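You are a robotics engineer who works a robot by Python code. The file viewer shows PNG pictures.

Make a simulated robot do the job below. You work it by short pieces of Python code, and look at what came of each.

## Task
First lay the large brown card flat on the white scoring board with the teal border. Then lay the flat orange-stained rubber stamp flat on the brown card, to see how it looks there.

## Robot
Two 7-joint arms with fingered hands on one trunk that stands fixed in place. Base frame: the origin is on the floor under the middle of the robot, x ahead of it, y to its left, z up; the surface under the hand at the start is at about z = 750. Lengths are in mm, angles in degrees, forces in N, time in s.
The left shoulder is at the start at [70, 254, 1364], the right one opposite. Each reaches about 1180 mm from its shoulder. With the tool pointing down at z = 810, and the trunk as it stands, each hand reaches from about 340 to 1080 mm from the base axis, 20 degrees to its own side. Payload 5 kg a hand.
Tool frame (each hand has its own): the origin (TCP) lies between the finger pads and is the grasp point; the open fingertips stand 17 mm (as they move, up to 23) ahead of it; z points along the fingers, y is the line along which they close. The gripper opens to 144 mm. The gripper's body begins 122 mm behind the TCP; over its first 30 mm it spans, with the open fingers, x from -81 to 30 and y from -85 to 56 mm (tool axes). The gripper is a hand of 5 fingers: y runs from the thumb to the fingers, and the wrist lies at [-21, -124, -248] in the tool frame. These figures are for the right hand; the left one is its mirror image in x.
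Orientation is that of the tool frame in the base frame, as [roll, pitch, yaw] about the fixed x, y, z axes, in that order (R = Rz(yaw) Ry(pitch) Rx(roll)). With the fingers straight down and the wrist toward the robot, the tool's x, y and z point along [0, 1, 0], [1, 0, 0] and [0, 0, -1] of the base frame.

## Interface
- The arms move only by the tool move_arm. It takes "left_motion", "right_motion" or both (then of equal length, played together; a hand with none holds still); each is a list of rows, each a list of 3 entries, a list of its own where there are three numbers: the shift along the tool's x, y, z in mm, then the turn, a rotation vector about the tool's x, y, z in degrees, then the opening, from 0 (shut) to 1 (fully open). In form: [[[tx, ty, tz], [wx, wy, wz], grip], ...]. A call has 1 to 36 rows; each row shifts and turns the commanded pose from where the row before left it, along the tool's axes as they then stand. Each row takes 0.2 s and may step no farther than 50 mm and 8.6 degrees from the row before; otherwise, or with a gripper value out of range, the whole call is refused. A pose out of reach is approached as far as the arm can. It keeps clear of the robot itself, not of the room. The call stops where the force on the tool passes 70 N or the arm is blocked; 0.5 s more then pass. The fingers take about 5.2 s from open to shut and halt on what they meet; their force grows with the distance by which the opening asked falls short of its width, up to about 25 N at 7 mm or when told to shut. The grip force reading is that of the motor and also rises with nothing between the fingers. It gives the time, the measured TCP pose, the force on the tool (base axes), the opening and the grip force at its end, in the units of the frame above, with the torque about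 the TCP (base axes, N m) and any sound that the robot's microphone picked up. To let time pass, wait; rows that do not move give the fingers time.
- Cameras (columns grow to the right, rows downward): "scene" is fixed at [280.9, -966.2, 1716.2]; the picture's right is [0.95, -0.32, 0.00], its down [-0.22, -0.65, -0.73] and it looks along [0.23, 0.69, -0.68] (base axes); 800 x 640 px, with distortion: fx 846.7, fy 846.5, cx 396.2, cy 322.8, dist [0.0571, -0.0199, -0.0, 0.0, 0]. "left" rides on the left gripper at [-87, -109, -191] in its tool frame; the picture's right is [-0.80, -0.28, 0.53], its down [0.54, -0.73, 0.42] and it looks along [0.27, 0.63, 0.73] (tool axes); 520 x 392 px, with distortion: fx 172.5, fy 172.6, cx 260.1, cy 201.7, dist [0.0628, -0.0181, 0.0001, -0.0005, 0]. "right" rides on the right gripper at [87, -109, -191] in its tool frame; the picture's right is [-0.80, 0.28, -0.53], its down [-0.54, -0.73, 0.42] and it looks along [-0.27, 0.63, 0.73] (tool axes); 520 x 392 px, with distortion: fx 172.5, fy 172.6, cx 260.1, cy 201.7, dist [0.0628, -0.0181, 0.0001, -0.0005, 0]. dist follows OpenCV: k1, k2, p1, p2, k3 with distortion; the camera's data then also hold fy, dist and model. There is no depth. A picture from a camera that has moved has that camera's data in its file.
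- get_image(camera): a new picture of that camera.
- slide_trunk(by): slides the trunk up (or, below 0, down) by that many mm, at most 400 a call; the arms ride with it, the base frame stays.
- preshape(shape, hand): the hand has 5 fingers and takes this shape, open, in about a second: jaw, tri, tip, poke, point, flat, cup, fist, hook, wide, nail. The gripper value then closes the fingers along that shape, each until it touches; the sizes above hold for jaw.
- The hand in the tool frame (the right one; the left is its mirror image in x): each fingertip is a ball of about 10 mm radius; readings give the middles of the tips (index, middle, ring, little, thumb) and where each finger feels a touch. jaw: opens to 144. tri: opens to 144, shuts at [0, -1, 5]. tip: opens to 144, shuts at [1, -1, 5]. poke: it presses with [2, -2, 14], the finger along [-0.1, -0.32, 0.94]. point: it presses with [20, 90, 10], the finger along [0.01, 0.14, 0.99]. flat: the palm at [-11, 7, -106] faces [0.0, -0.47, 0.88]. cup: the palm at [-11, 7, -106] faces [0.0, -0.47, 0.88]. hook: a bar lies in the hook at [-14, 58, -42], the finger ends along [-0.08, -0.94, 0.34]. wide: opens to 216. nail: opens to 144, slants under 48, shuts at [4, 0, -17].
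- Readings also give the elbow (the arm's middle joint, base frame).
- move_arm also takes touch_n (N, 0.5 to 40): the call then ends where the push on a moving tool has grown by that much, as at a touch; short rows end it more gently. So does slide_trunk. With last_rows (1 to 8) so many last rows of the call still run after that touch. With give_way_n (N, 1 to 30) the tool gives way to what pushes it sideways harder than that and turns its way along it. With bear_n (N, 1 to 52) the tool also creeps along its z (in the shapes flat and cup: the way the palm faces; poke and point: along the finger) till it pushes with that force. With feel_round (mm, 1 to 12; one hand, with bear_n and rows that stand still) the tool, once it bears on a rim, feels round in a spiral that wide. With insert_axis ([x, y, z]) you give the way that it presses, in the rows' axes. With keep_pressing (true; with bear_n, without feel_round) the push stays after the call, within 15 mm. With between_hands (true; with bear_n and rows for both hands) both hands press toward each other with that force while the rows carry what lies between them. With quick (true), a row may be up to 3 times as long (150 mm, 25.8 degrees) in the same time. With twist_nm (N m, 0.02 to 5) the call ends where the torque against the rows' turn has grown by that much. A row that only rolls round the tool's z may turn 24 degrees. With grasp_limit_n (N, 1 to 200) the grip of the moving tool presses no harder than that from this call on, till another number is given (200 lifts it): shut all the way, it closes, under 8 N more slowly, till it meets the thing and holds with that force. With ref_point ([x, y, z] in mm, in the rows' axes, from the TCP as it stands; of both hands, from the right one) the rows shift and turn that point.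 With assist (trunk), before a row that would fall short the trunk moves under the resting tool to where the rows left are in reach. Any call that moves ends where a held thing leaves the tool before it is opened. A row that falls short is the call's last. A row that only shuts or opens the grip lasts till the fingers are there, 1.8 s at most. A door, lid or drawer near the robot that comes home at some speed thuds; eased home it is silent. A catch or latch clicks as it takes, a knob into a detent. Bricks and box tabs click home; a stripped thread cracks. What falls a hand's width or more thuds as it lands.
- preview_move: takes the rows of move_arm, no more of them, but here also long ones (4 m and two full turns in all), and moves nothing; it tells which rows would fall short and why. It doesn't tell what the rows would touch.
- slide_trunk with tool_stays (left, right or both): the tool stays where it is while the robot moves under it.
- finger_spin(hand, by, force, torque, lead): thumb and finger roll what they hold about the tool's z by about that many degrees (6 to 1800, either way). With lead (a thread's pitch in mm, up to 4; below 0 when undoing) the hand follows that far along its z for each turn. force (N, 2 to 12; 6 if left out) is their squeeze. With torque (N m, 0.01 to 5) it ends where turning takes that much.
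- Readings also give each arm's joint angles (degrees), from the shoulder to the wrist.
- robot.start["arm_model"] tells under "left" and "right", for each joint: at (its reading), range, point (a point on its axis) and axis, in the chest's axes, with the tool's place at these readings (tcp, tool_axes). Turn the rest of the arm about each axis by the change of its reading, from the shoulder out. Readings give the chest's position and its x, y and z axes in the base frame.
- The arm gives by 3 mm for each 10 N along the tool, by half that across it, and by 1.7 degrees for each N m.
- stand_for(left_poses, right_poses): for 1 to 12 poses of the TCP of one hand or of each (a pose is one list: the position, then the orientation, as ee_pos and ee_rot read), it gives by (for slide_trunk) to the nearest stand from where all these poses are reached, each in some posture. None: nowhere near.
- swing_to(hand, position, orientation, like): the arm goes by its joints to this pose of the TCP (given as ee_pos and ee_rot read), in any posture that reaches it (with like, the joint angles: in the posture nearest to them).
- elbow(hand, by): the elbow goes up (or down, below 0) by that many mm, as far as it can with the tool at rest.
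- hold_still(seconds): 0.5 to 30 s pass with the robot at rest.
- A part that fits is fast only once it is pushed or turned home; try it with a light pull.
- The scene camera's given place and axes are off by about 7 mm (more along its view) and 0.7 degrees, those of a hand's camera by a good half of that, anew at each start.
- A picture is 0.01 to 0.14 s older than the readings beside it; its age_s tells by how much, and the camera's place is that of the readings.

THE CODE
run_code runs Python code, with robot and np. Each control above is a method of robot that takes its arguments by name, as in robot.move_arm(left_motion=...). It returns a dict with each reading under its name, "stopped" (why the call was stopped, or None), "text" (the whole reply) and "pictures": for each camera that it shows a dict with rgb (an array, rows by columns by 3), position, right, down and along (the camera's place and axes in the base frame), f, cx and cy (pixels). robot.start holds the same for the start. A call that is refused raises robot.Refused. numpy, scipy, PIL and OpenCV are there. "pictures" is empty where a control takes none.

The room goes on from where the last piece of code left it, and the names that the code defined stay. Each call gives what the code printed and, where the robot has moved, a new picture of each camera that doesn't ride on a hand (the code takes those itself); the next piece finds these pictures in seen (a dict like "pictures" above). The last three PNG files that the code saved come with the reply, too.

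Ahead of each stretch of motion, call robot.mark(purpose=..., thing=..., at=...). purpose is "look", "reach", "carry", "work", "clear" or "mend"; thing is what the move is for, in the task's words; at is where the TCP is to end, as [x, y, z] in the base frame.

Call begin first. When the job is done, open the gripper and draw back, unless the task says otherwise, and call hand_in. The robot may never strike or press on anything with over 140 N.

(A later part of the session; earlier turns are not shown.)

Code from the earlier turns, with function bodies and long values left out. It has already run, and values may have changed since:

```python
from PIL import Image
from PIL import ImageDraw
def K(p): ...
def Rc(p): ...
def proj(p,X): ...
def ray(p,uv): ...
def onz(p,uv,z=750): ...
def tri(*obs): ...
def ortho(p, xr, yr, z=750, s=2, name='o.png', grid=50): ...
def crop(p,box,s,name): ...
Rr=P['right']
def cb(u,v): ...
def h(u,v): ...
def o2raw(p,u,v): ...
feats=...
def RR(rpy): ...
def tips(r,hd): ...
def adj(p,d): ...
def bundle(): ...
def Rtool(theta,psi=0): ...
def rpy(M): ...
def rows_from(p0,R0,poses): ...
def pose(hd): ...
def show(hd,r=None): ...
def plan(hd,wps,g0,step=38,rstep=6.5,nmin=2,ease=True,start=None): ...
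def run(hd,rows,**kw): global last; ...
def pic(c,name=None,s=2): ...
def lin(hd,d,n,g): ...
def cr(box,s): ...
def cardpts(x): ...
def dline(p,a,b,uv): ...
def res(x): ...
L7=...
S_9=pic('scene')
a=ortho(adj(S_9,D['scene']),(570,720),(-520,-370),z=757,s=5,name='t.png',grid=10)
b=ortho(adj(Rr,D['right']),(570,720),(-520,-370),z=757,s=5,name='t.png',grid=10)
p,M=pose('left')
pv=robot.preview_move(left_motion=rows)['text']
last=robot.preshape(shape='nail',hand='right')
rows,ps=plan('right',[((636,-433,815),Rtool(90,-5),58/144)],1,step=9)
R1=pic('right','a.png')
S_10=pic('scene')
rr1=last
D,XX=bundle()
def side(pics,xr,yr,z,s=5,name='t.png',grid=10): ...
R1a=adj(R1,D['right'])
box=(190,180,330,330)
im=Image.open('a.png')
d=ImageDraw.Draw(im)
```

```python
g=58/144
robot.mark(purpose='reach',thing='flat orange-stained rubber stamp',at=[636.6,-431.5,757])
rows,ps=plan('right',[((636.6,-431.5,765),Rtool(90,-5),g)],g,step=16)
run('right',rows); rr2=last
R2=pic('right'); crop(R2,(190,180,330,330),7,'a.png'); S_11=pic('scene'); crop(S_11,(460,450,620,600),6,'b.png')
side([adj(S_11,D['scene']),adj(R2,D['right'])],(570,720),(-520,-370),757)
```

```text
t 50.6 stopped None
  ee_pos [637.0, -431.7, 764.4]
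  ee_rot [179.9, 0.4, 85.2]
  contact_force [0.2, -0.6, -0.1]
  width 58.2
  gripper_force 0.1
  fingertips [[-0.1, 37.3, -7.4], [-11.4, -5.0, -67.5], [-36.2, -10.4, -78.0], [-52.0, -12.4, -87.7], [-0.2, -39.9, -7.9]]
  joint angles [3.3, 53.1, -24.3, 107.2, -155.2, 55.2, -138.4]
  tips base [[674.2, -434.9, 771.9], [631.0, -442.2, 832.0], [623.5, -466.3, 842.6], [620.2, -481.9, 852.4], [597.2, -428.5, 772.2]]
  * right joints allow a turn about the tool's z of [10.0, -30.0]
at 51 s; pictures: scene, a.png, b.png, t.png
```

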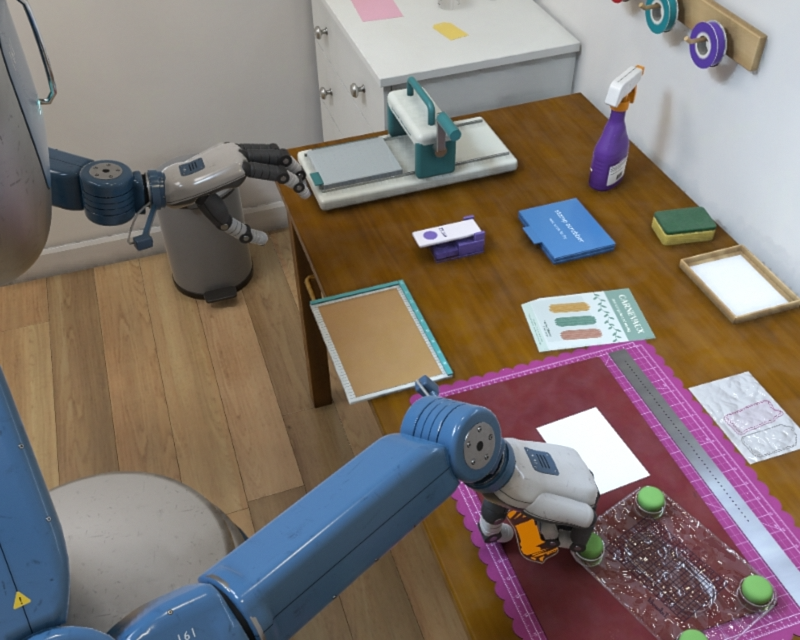

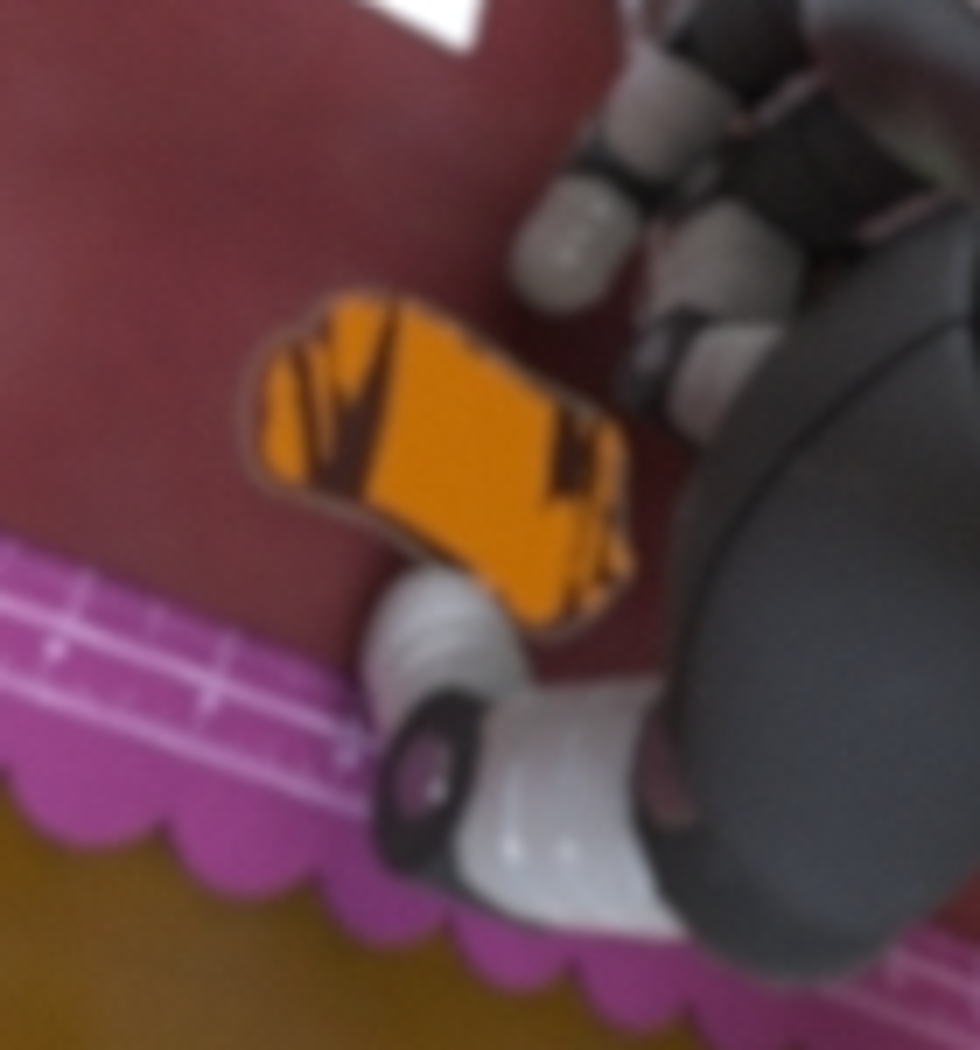

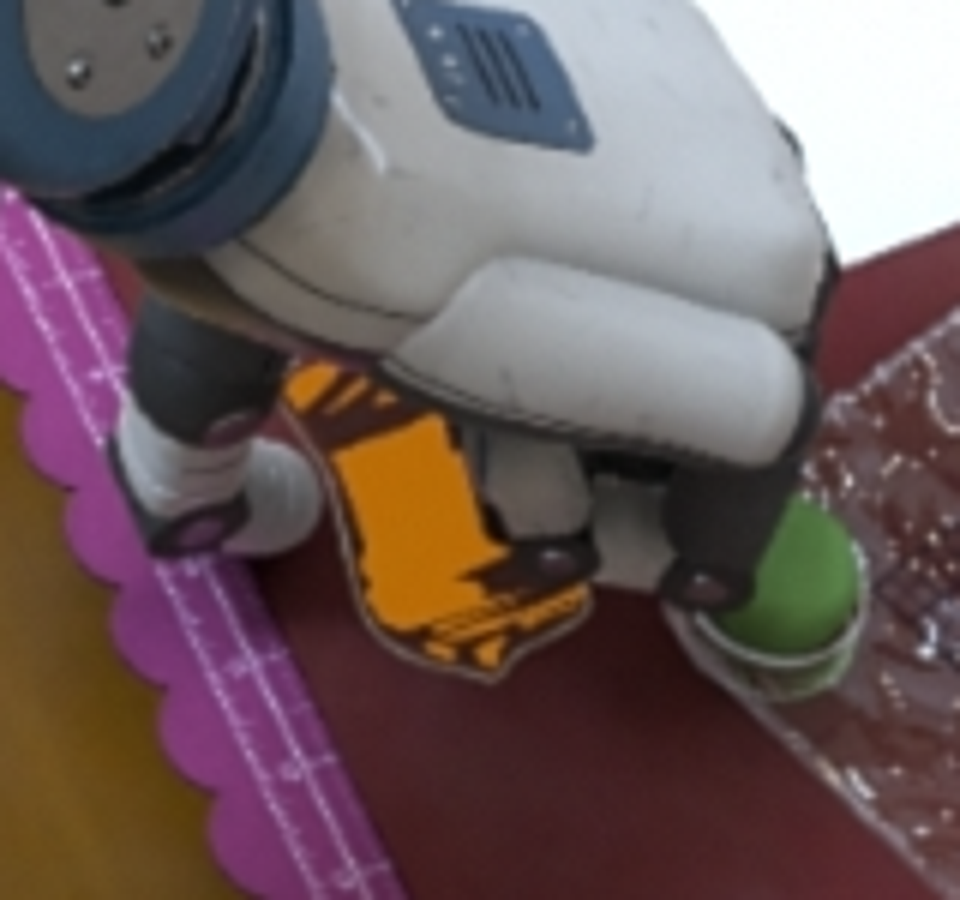

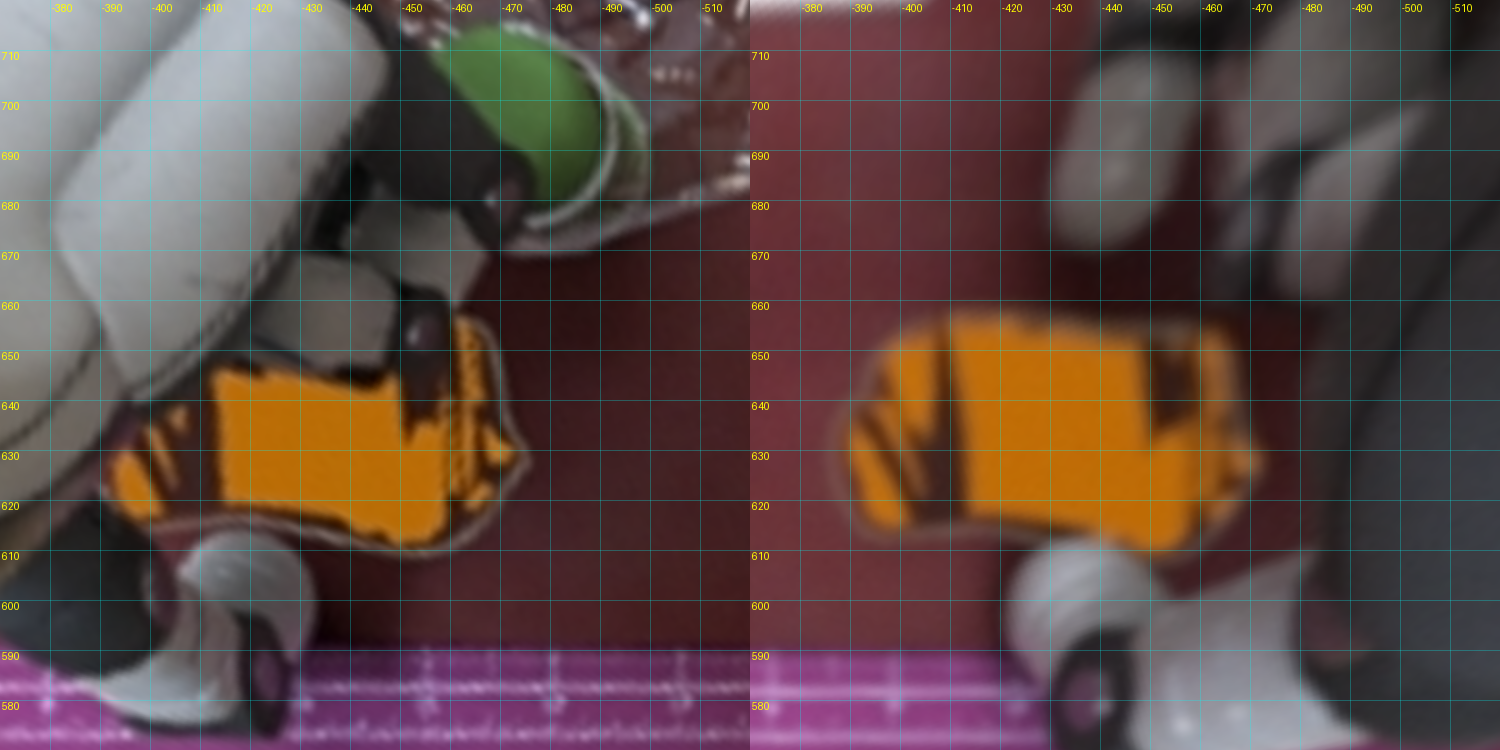

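```python
run('right',lin('right',(-0.5,0.5,-12),10,g),touch_n=3)
Z=[[0,0,0],[0,0,0]]
if last['stopped']:
    run('right',[Z+[0]]*6,grasp_limit_n=5,bear_n=3)
    print(last['text'][-500:])
R3=pic('right'); crop(R3,(190,180,330,330),7,'a.png'); S_12=pic('scene'); crop(S_12,(460,450,620,600),6,'b.png')
side([adj(S_12,D['scene']),adj(R3,D['right'])],(570,720),(-520,-370),757)
```

```text
t 52.5 stopped stopped in row 7 (right hand): the force on the tool changed by as much as was asked; the commanded pose now lies on the row's line, as far along as the tool got
  ee_pos [636.6, -432.0, 760.2]
  ee_rot [179.9, 0.4, 85.1]
  contact_force [0.5, 0.6, 1.0]
  width 58.2
  gripper_force 0.1
  fingertips [[-0.1, 37.3, -7.4], [-11.4, -5.0, -67.5], [-36.2, -10.4, -78.0], [-52.0, -12.4, -87.7], [-0.2, -39.9, -7.9]]
  joint angles [3.3, 53.0, -24.5, 106.8, -155.4, 54.9, -138.4]
  tips base [[673.7, -435.2, 767.7], [630.6, -442.5, 827.8], [623.1, -466.6, 838.4], [619.7, -482.1, 848.2], [596.8, -428.7, 768.0]]
  * right_touch [None, None, None, None, [-4.6, -38.5, 5.5]]
  * right joints allow a turn about the tool's z of [10.0, -30.0]
  * stopped in row 7 (right hand) the force on the tool changed by as much as was asked; the commanded pose now lies on the row's line, as far along as the tool got
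t 56.2 stopped None
  ee_pos [636.8, -432.3, 752.5]
  ee_rot [179.8, 0.4, 85.1]
  contact_force [-0.3, 0.4, 0.6]
  width 0.0
  gripper_force 2.9
  fingertips [[5.8, 6.2, -15.5], [-11.7, -5.0, -75.6], [-34.9, -8.4, -86.3], [-51.6, -9.6, -93.9], [2.6, -11.3, -18.5]]
  joint angles [3.1, 52.6, -24.8, 106.2, -155.9, 54.2, -138.3]
  tips base [[643.4, -426.9, 768.0], [630.6, -443.0, 828.2], [625.2, -465.7, 839.0], [622.6, -482.2, 846.7], [625.7, -428.6, 770.9]]
  * left_mean force [0.05, 0.02, -0.25]
  * right_mean force [0.09, 0.04, -0.11]
  * right joints allow a turn about the tool's z of [10.0, -30.0]
 0.0
right_gripper_force: 2.9
right_shape: nail
right_fingertips: [[5.8, 6.2, -15.5], [-11.7, -5.0, -75.6], [-34.9, -8.4, -86.3], [-51.6, -9.6, -93.9], [2.6, -11.3, -18.5]]
right_joint angles: [3.1, 52.6, -24.8, 106.2, -155.9, 54.2, -138.3]
right_elbow: [116.9, -620.5, 1067.5]
right joints allow a turn about the tool's z of: [10.0, -30.0]
trunk travel left (down, up): [-462.0, 478.0]
chest position: [4.2, -1.1, 1363.5]
chest axes: [[1.0, 0.0, -0.0022], [0.0, 1.0, 0.0008], [0.0022, -0.0008, 1.0]]
at 56 s; pictures: scene, a.png, b.png, t.png
```

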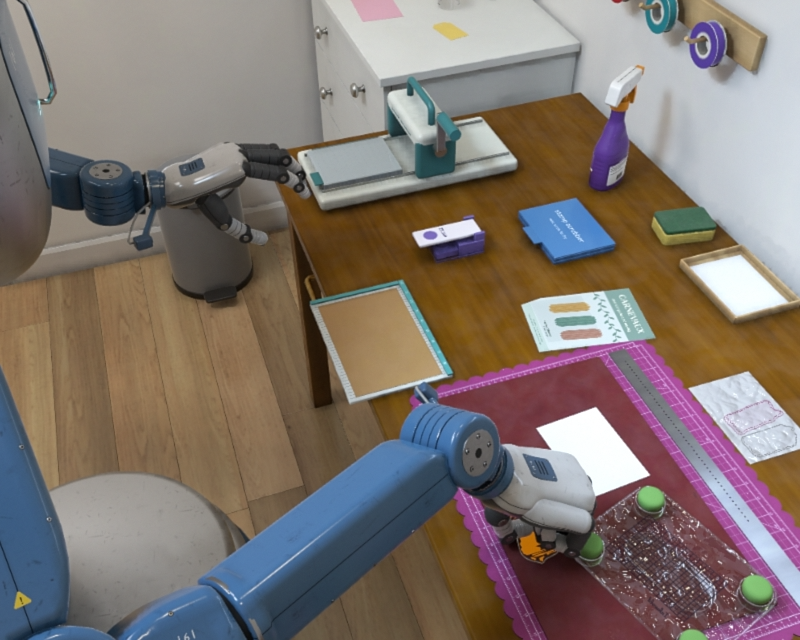

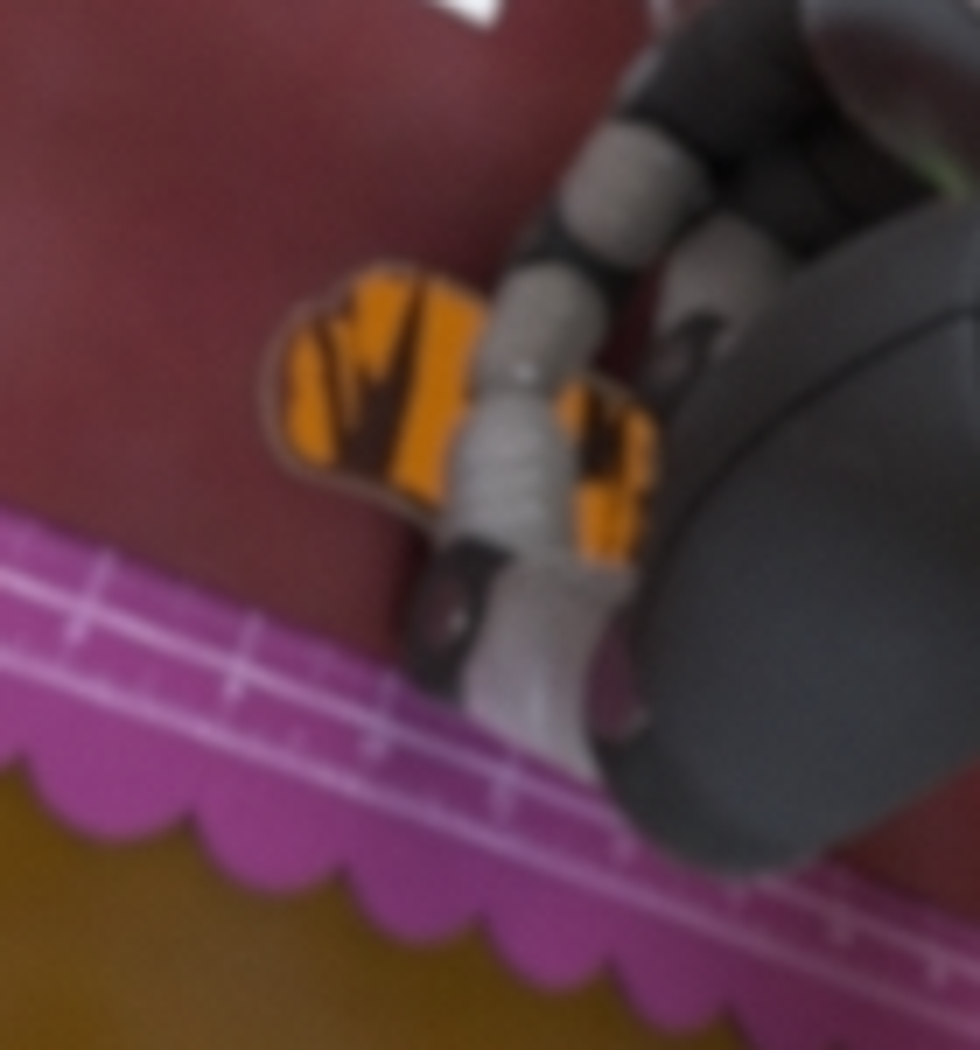

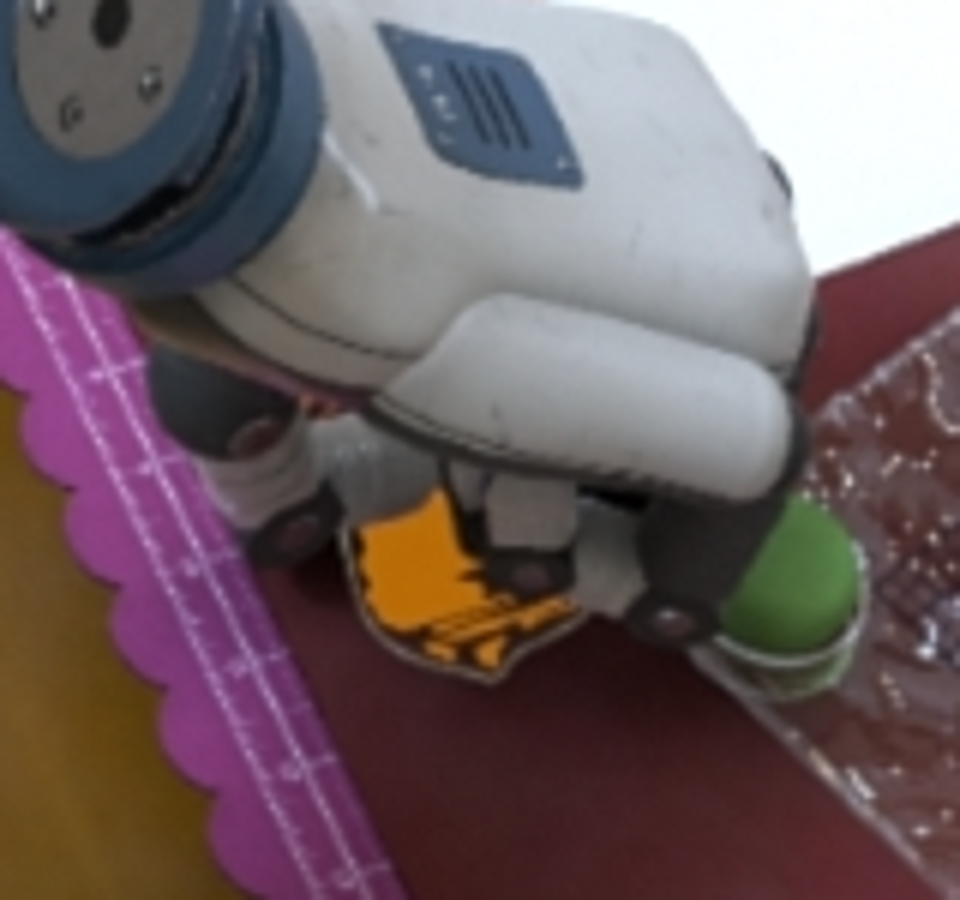

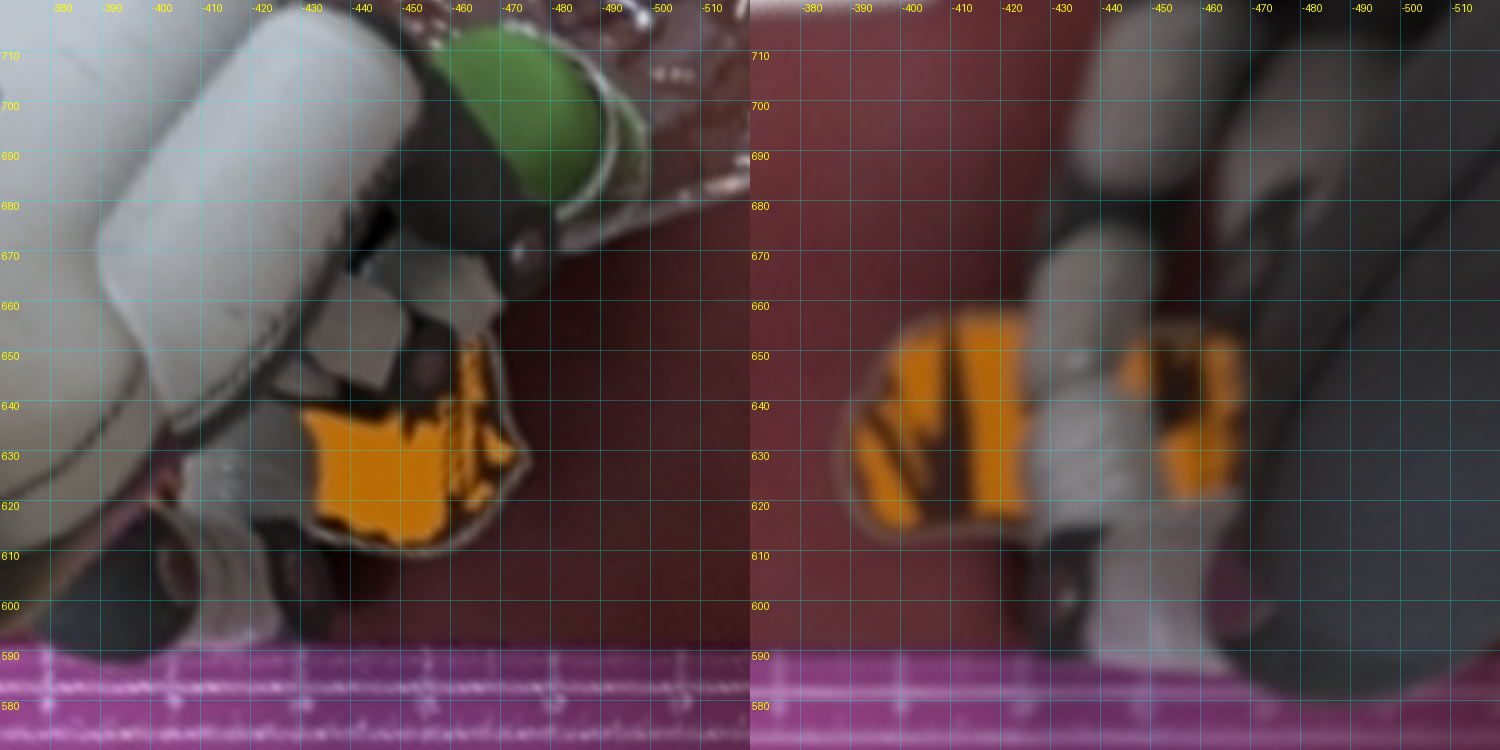

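```python
robot.mark(purpose='mend',thing='flat orange-stained rubber stamp',at=[636.5,-432,756])
g=46/144
rows=[[[0,0,-4],[0,0,0],0.03],[[0,0,-4],[0,0,0],0.07],[[0,0,-3],[0,0,0],0.11],Z+[g]]
run('right',rows)
R4=pic('right'); crop(R4,(190,180,330,330),7,'a.png'); S_13=pic('scene'); crop(S_13,(460,450,620,600),6,'b.png')
L8=pic('left','c.png')
```

```text
t 58.0 stopped None
  ee_pos [635.4, -432.1, 764.1]
  ee_rot [179.8, 0.4, 85.1]
  contact_force [0.2, 0.3, -0.5]
  width 43.1
  gripper_force 0.0
  fingertips [[2.4, 33.1, -15.4], [-11.7, -4.2, -67.4], [-35.0, -10.0, -79.9], [-52.6, -12.0, -88.1], [1.9, -34.9, -17.0]]
  joint angles [3.3, 53.4, -24.5, 107.3, -155.3, 55.0, -138.0]
  tips base [[668.5, -432.4, 779.6], [630.0, -442.9, 831.6], [622.2, -465.5, 844.2], [618.7, -482.8, 852.5], [600.7, -427.1, 781.0]]
  * right joints allow a turn about the tool's z of [10.0, -30.0]
at 58 s; pictures: scene, a.png, b.png, c.png
```

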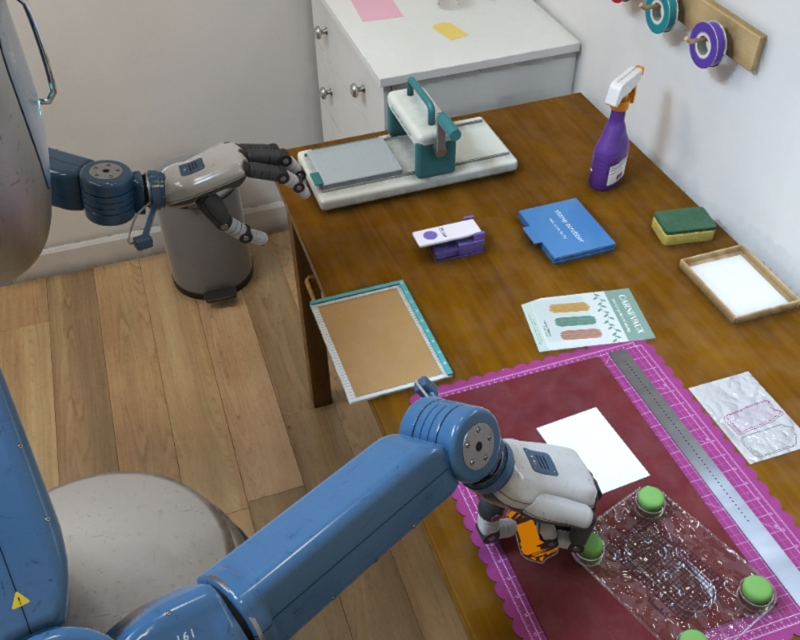

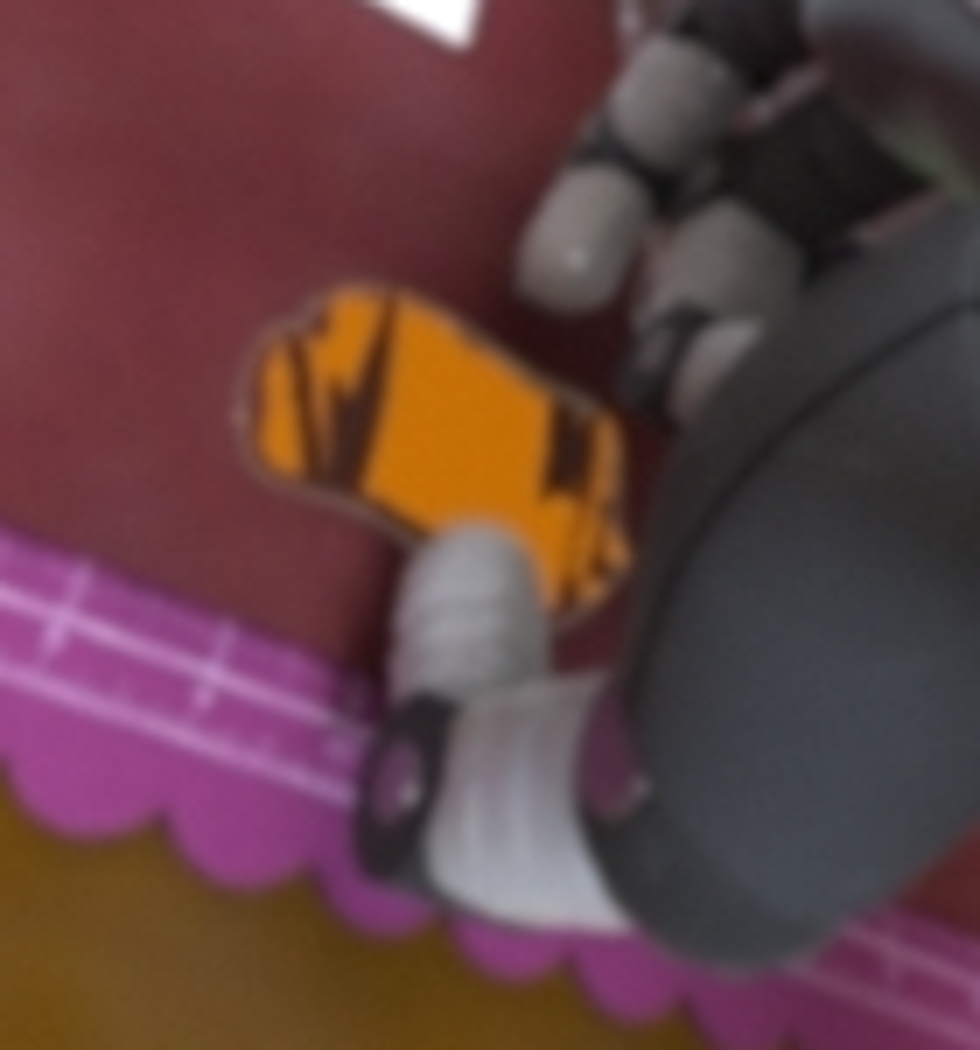

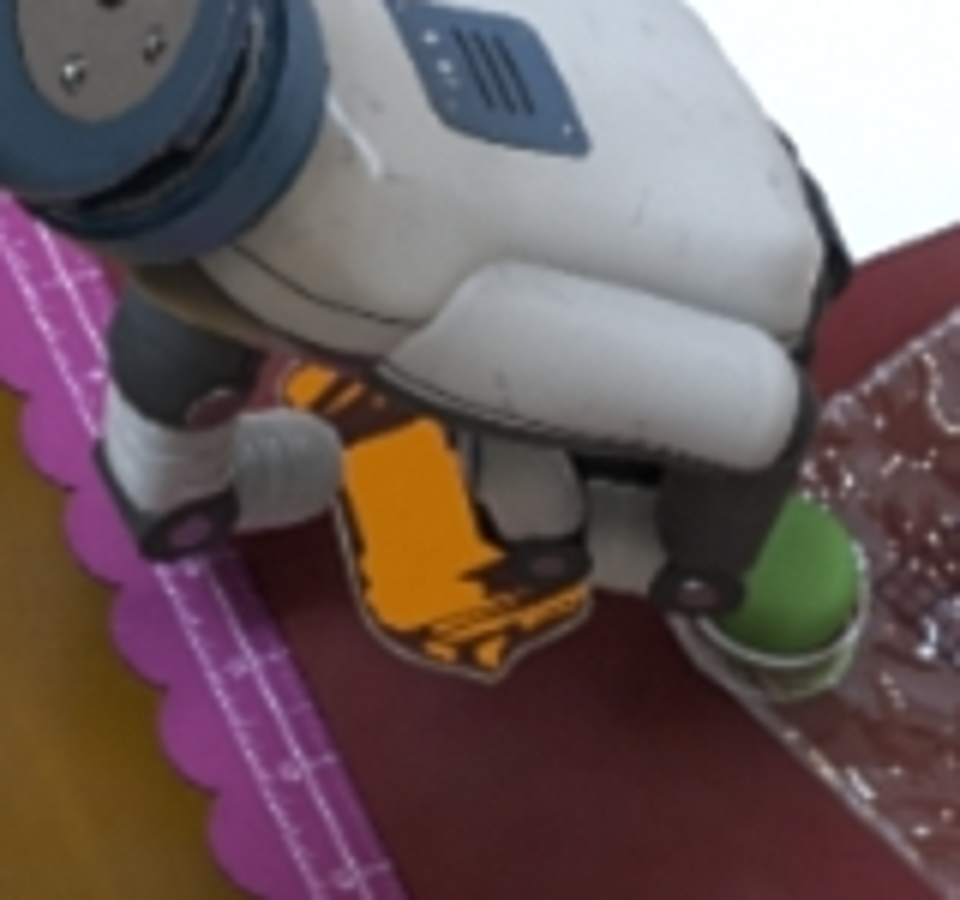

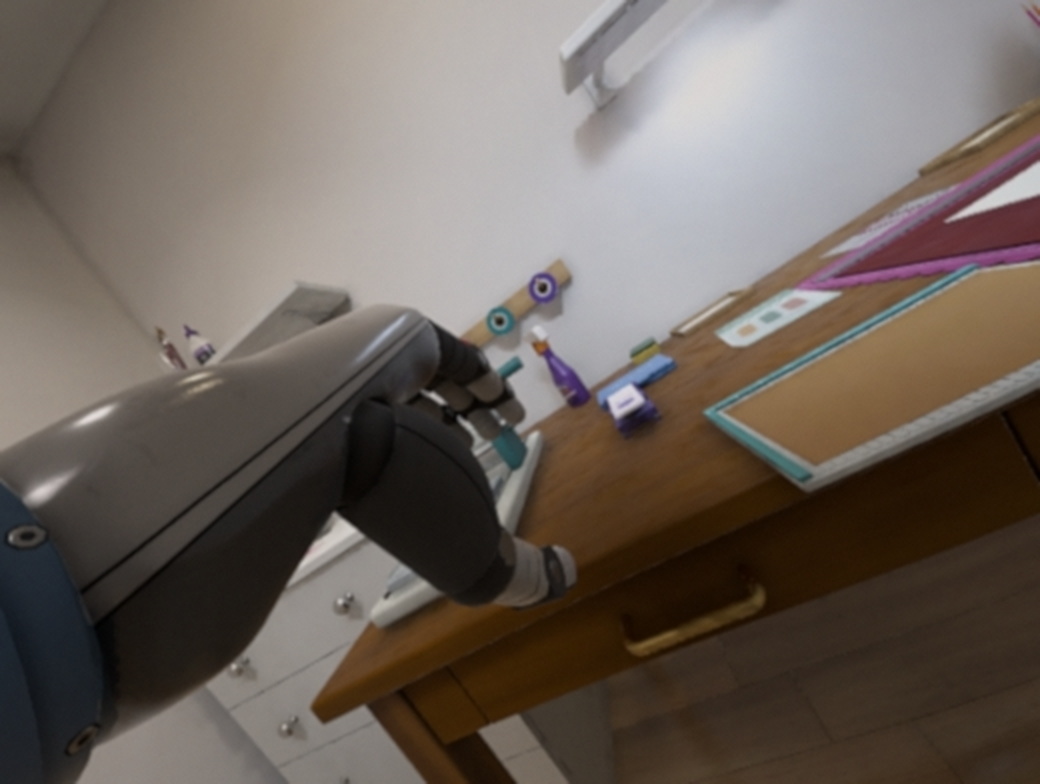

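```python
robot.mark(purpose='mend',thing='flat orange-stained rubber stamp',at=[637.3,-433,749])
run('right',lin('right',(1.8,-1,-12),4,g),touch_n=3)
run('right',[Z+[g]]*8,bear_n=3)
R5=pic('right'); crop(R5,(190,180,330,330),7,'a.png'); S_14=pic('scene'); crop(S_14,(460,450,620,600),6,'b.png')
side([adj(S_14,D['scene']),adj(R5,D['right'])],(570,720),(-520,-370),757)
```

```text
t 59.1 stopped None
  ee_pos [637.5, -433.0, 753.1]
  ee_rot [179.9, 0.4, 85.2]
  contact_force [0.8, -0.8, -0.2]
  width 43.1
  gripper_force 0.0
  fingertips [[2.4, 33.1, -15.4], [-11.7, -4.2, -67.4], [-35.0, -10.0, -79.9], [-52.6, -12.0, -88.1], [1.9, -34.9, -17.0]]
  joint angles [3.5, 52.7, -25.1, 105.8, -155.7, 53.9, -138.3]
  tips base [[670.7, -433.3, 768.5], [632.3, -443.8, 820.6], [624.5, -466.5, 833.2], [621.0, -483.8, 841.5], [602.9, -428.1, 770.0]]
  * right joints allow a turn about the tool's z of [10.0, -30.0]
t 60.9 stopped None
  ee_pos [639.9, -432.4, 751.2]
  ee_rot [179.9, 0.4, 85.2]
  contact_force [-1.5, -1.1, 3.8]
  width 44.2
  gripper_force 0.1
  fingertips [[2.4, 33.1, -15.4], [-11.7, -4.2, -67.4], [-35.0, -10.0, -79.9], [-52.6, -12.0, -88.1], [2.1, -34.3, -17.5]]
  joint angles [3.6, 52.6, -25.3, 105.5, -155.8, 53.8, -138.4]
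  tips base [[673.1, -432.7, 766.6], [634.7, -443.2, 818.7], [626.9, -465.9, 831.3], [623.4, -483.2, 839.6], [605.9, -427.3, 768.6]]
  * left_mean force [0.08, 0.14, -0.19]
  * right_mean force [-0.79, -0.34, 2.52]
  * right_touch [None, None, None, None, [-4.1, -26.0, -7.0]]
  * right joints allow a turn about the tool's z of [10.0, -30.0]
at 61 s; pictures: scene, a.png, b.png, t.png
```

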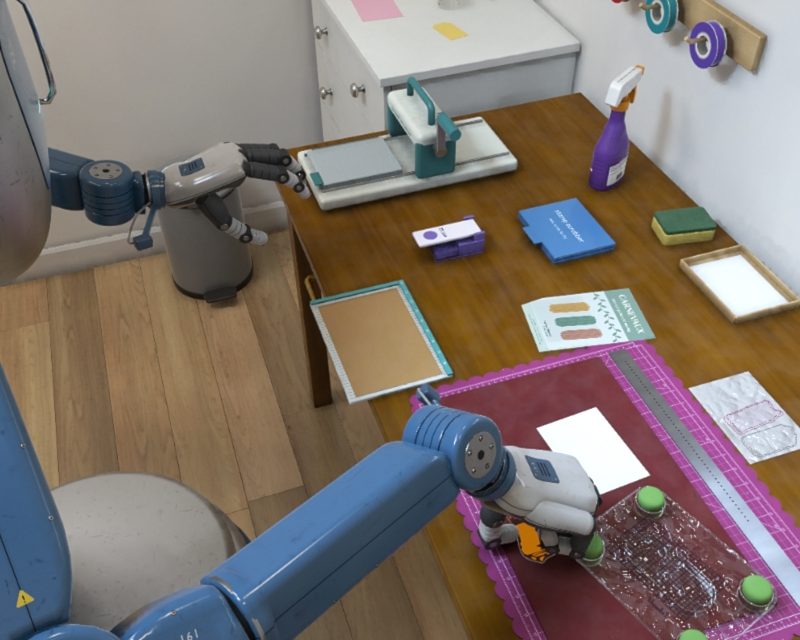

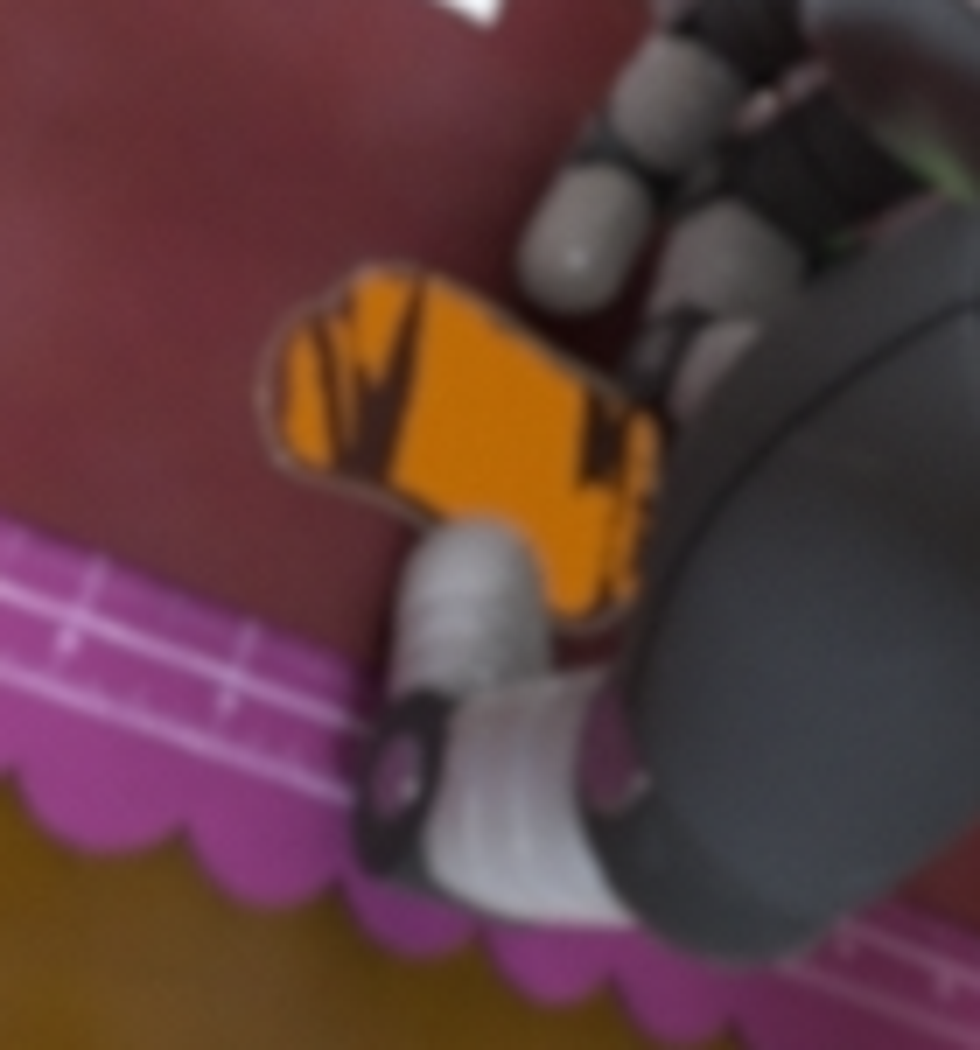

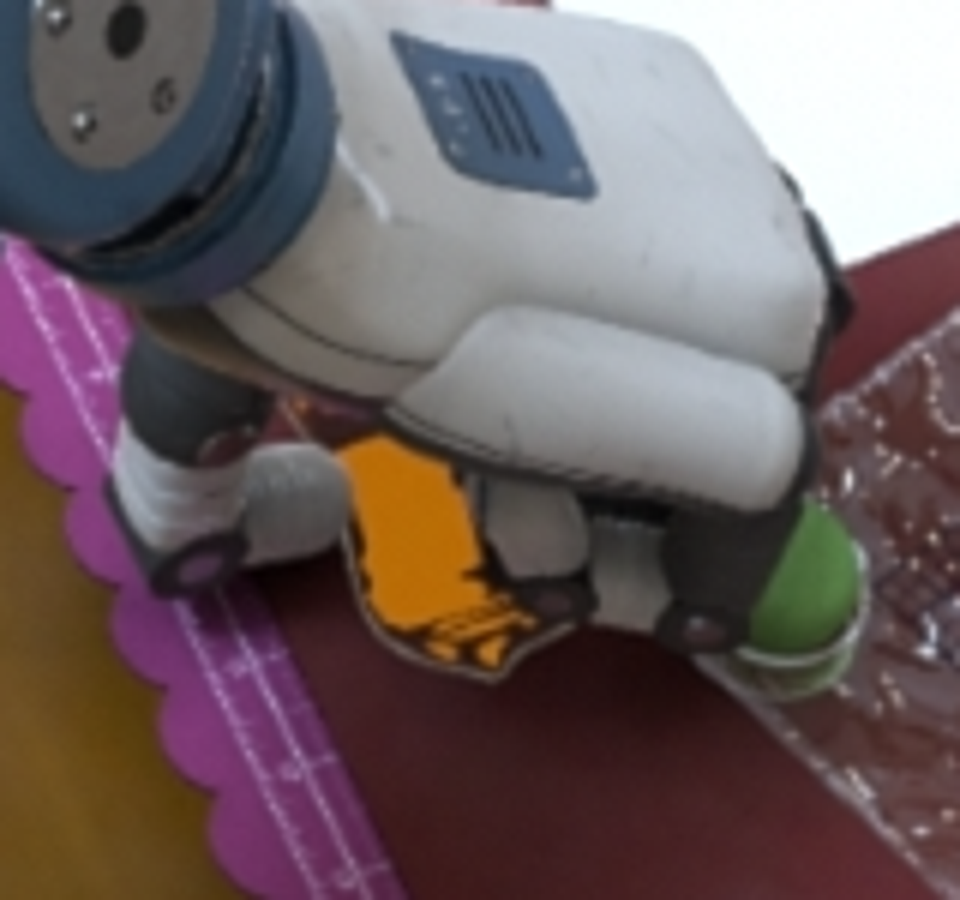

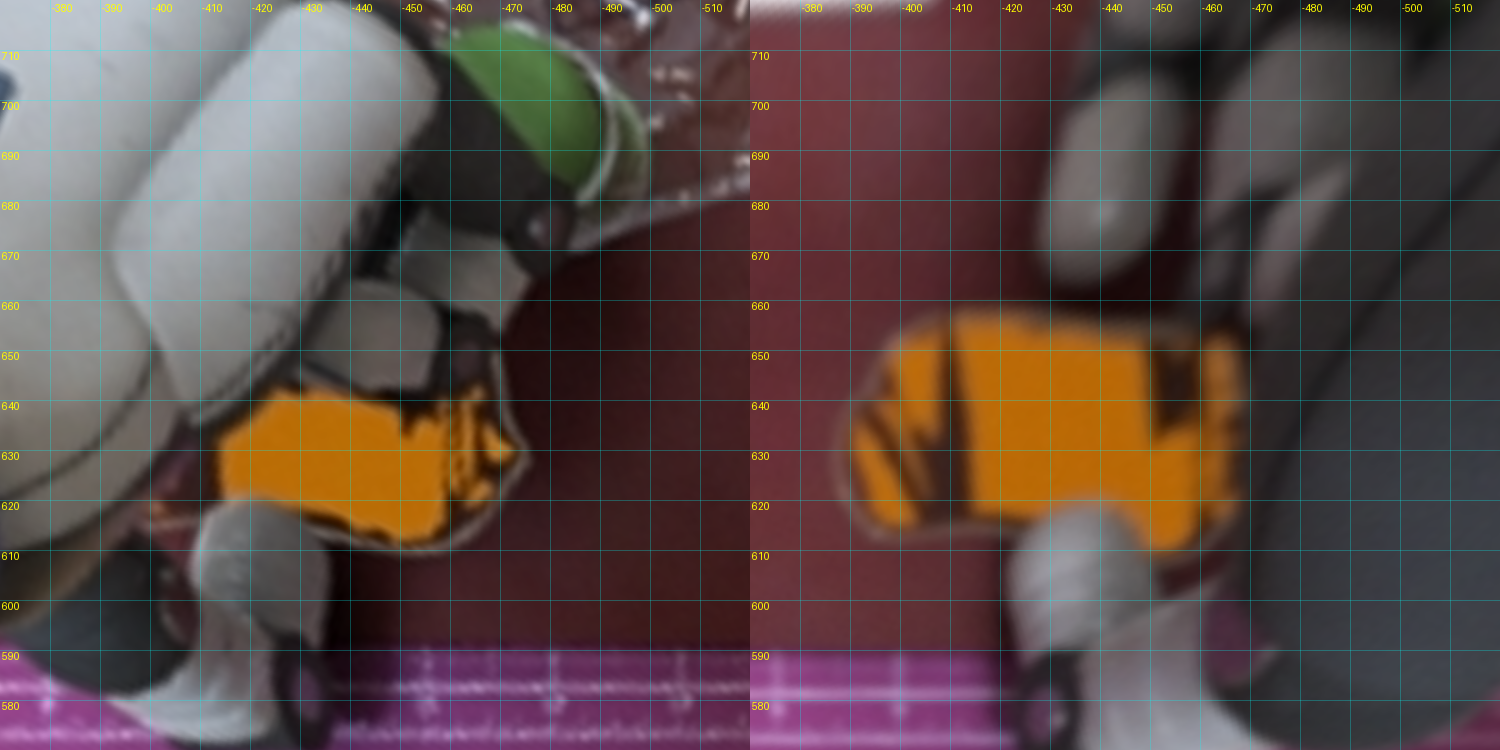

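```python
robot.mark(purpose='mend',thing='flat orange-stained rubber stamp',at=[636,-432,748])
g0=g; g=50/144
rows=lin('right',(0,0,2),1,g0)+lin('right',(-2,0.5,0.5),1,g)+lin('right',(-2,0.5,-0.5),1,g)
run('right',rows)
if abs(last['right_ee_pos'][0]-636)<1.6:
    run('right',[Z+[g]]*9,bear_n=3)
R5=pic('right'); crop(R5,(190,180,330,330),7,'a.png'); S_14=pic('scene'); crop(S_14,(460,450,620,600),6,'b.png')
side([adj(S_14,D['scene']),adj(R5,D['right'])],(570,720),(-520,-370),757)
```

```text
t 61.8 stopped None
  ee_pos [634.1, -432.2, 751.5]
  ee_rot [179.8, 0.4, 85.1]
  contact_force [0.3, 0.4, 0.0]
  width 49.3
  gripper_force 0.0
  fingertips [[2.6, 34.8, -14.4], [-11.7, -4.2, -67.4], [-35.0, -10.0, -79.9], [-52.6, -12.0, -88.1], [0.9, -36.1, -15.6]]
  joint angles [2.9, 53.0, -25.1, 106.4, -156.2, 53.8, -137.7]
  tips base [[669.0, -432.5, 766.0], [628.7, -443.0, 819.0], [620.9, -465.6, 831.6], [617.4, -482.9, 839.9], [598.2, -428.1, 767.0]]
  * right joints allow a turn about the tool's z of [10.0, -30.0]
at 62 s; pictures: scene, a.png, b.png, t.png
```

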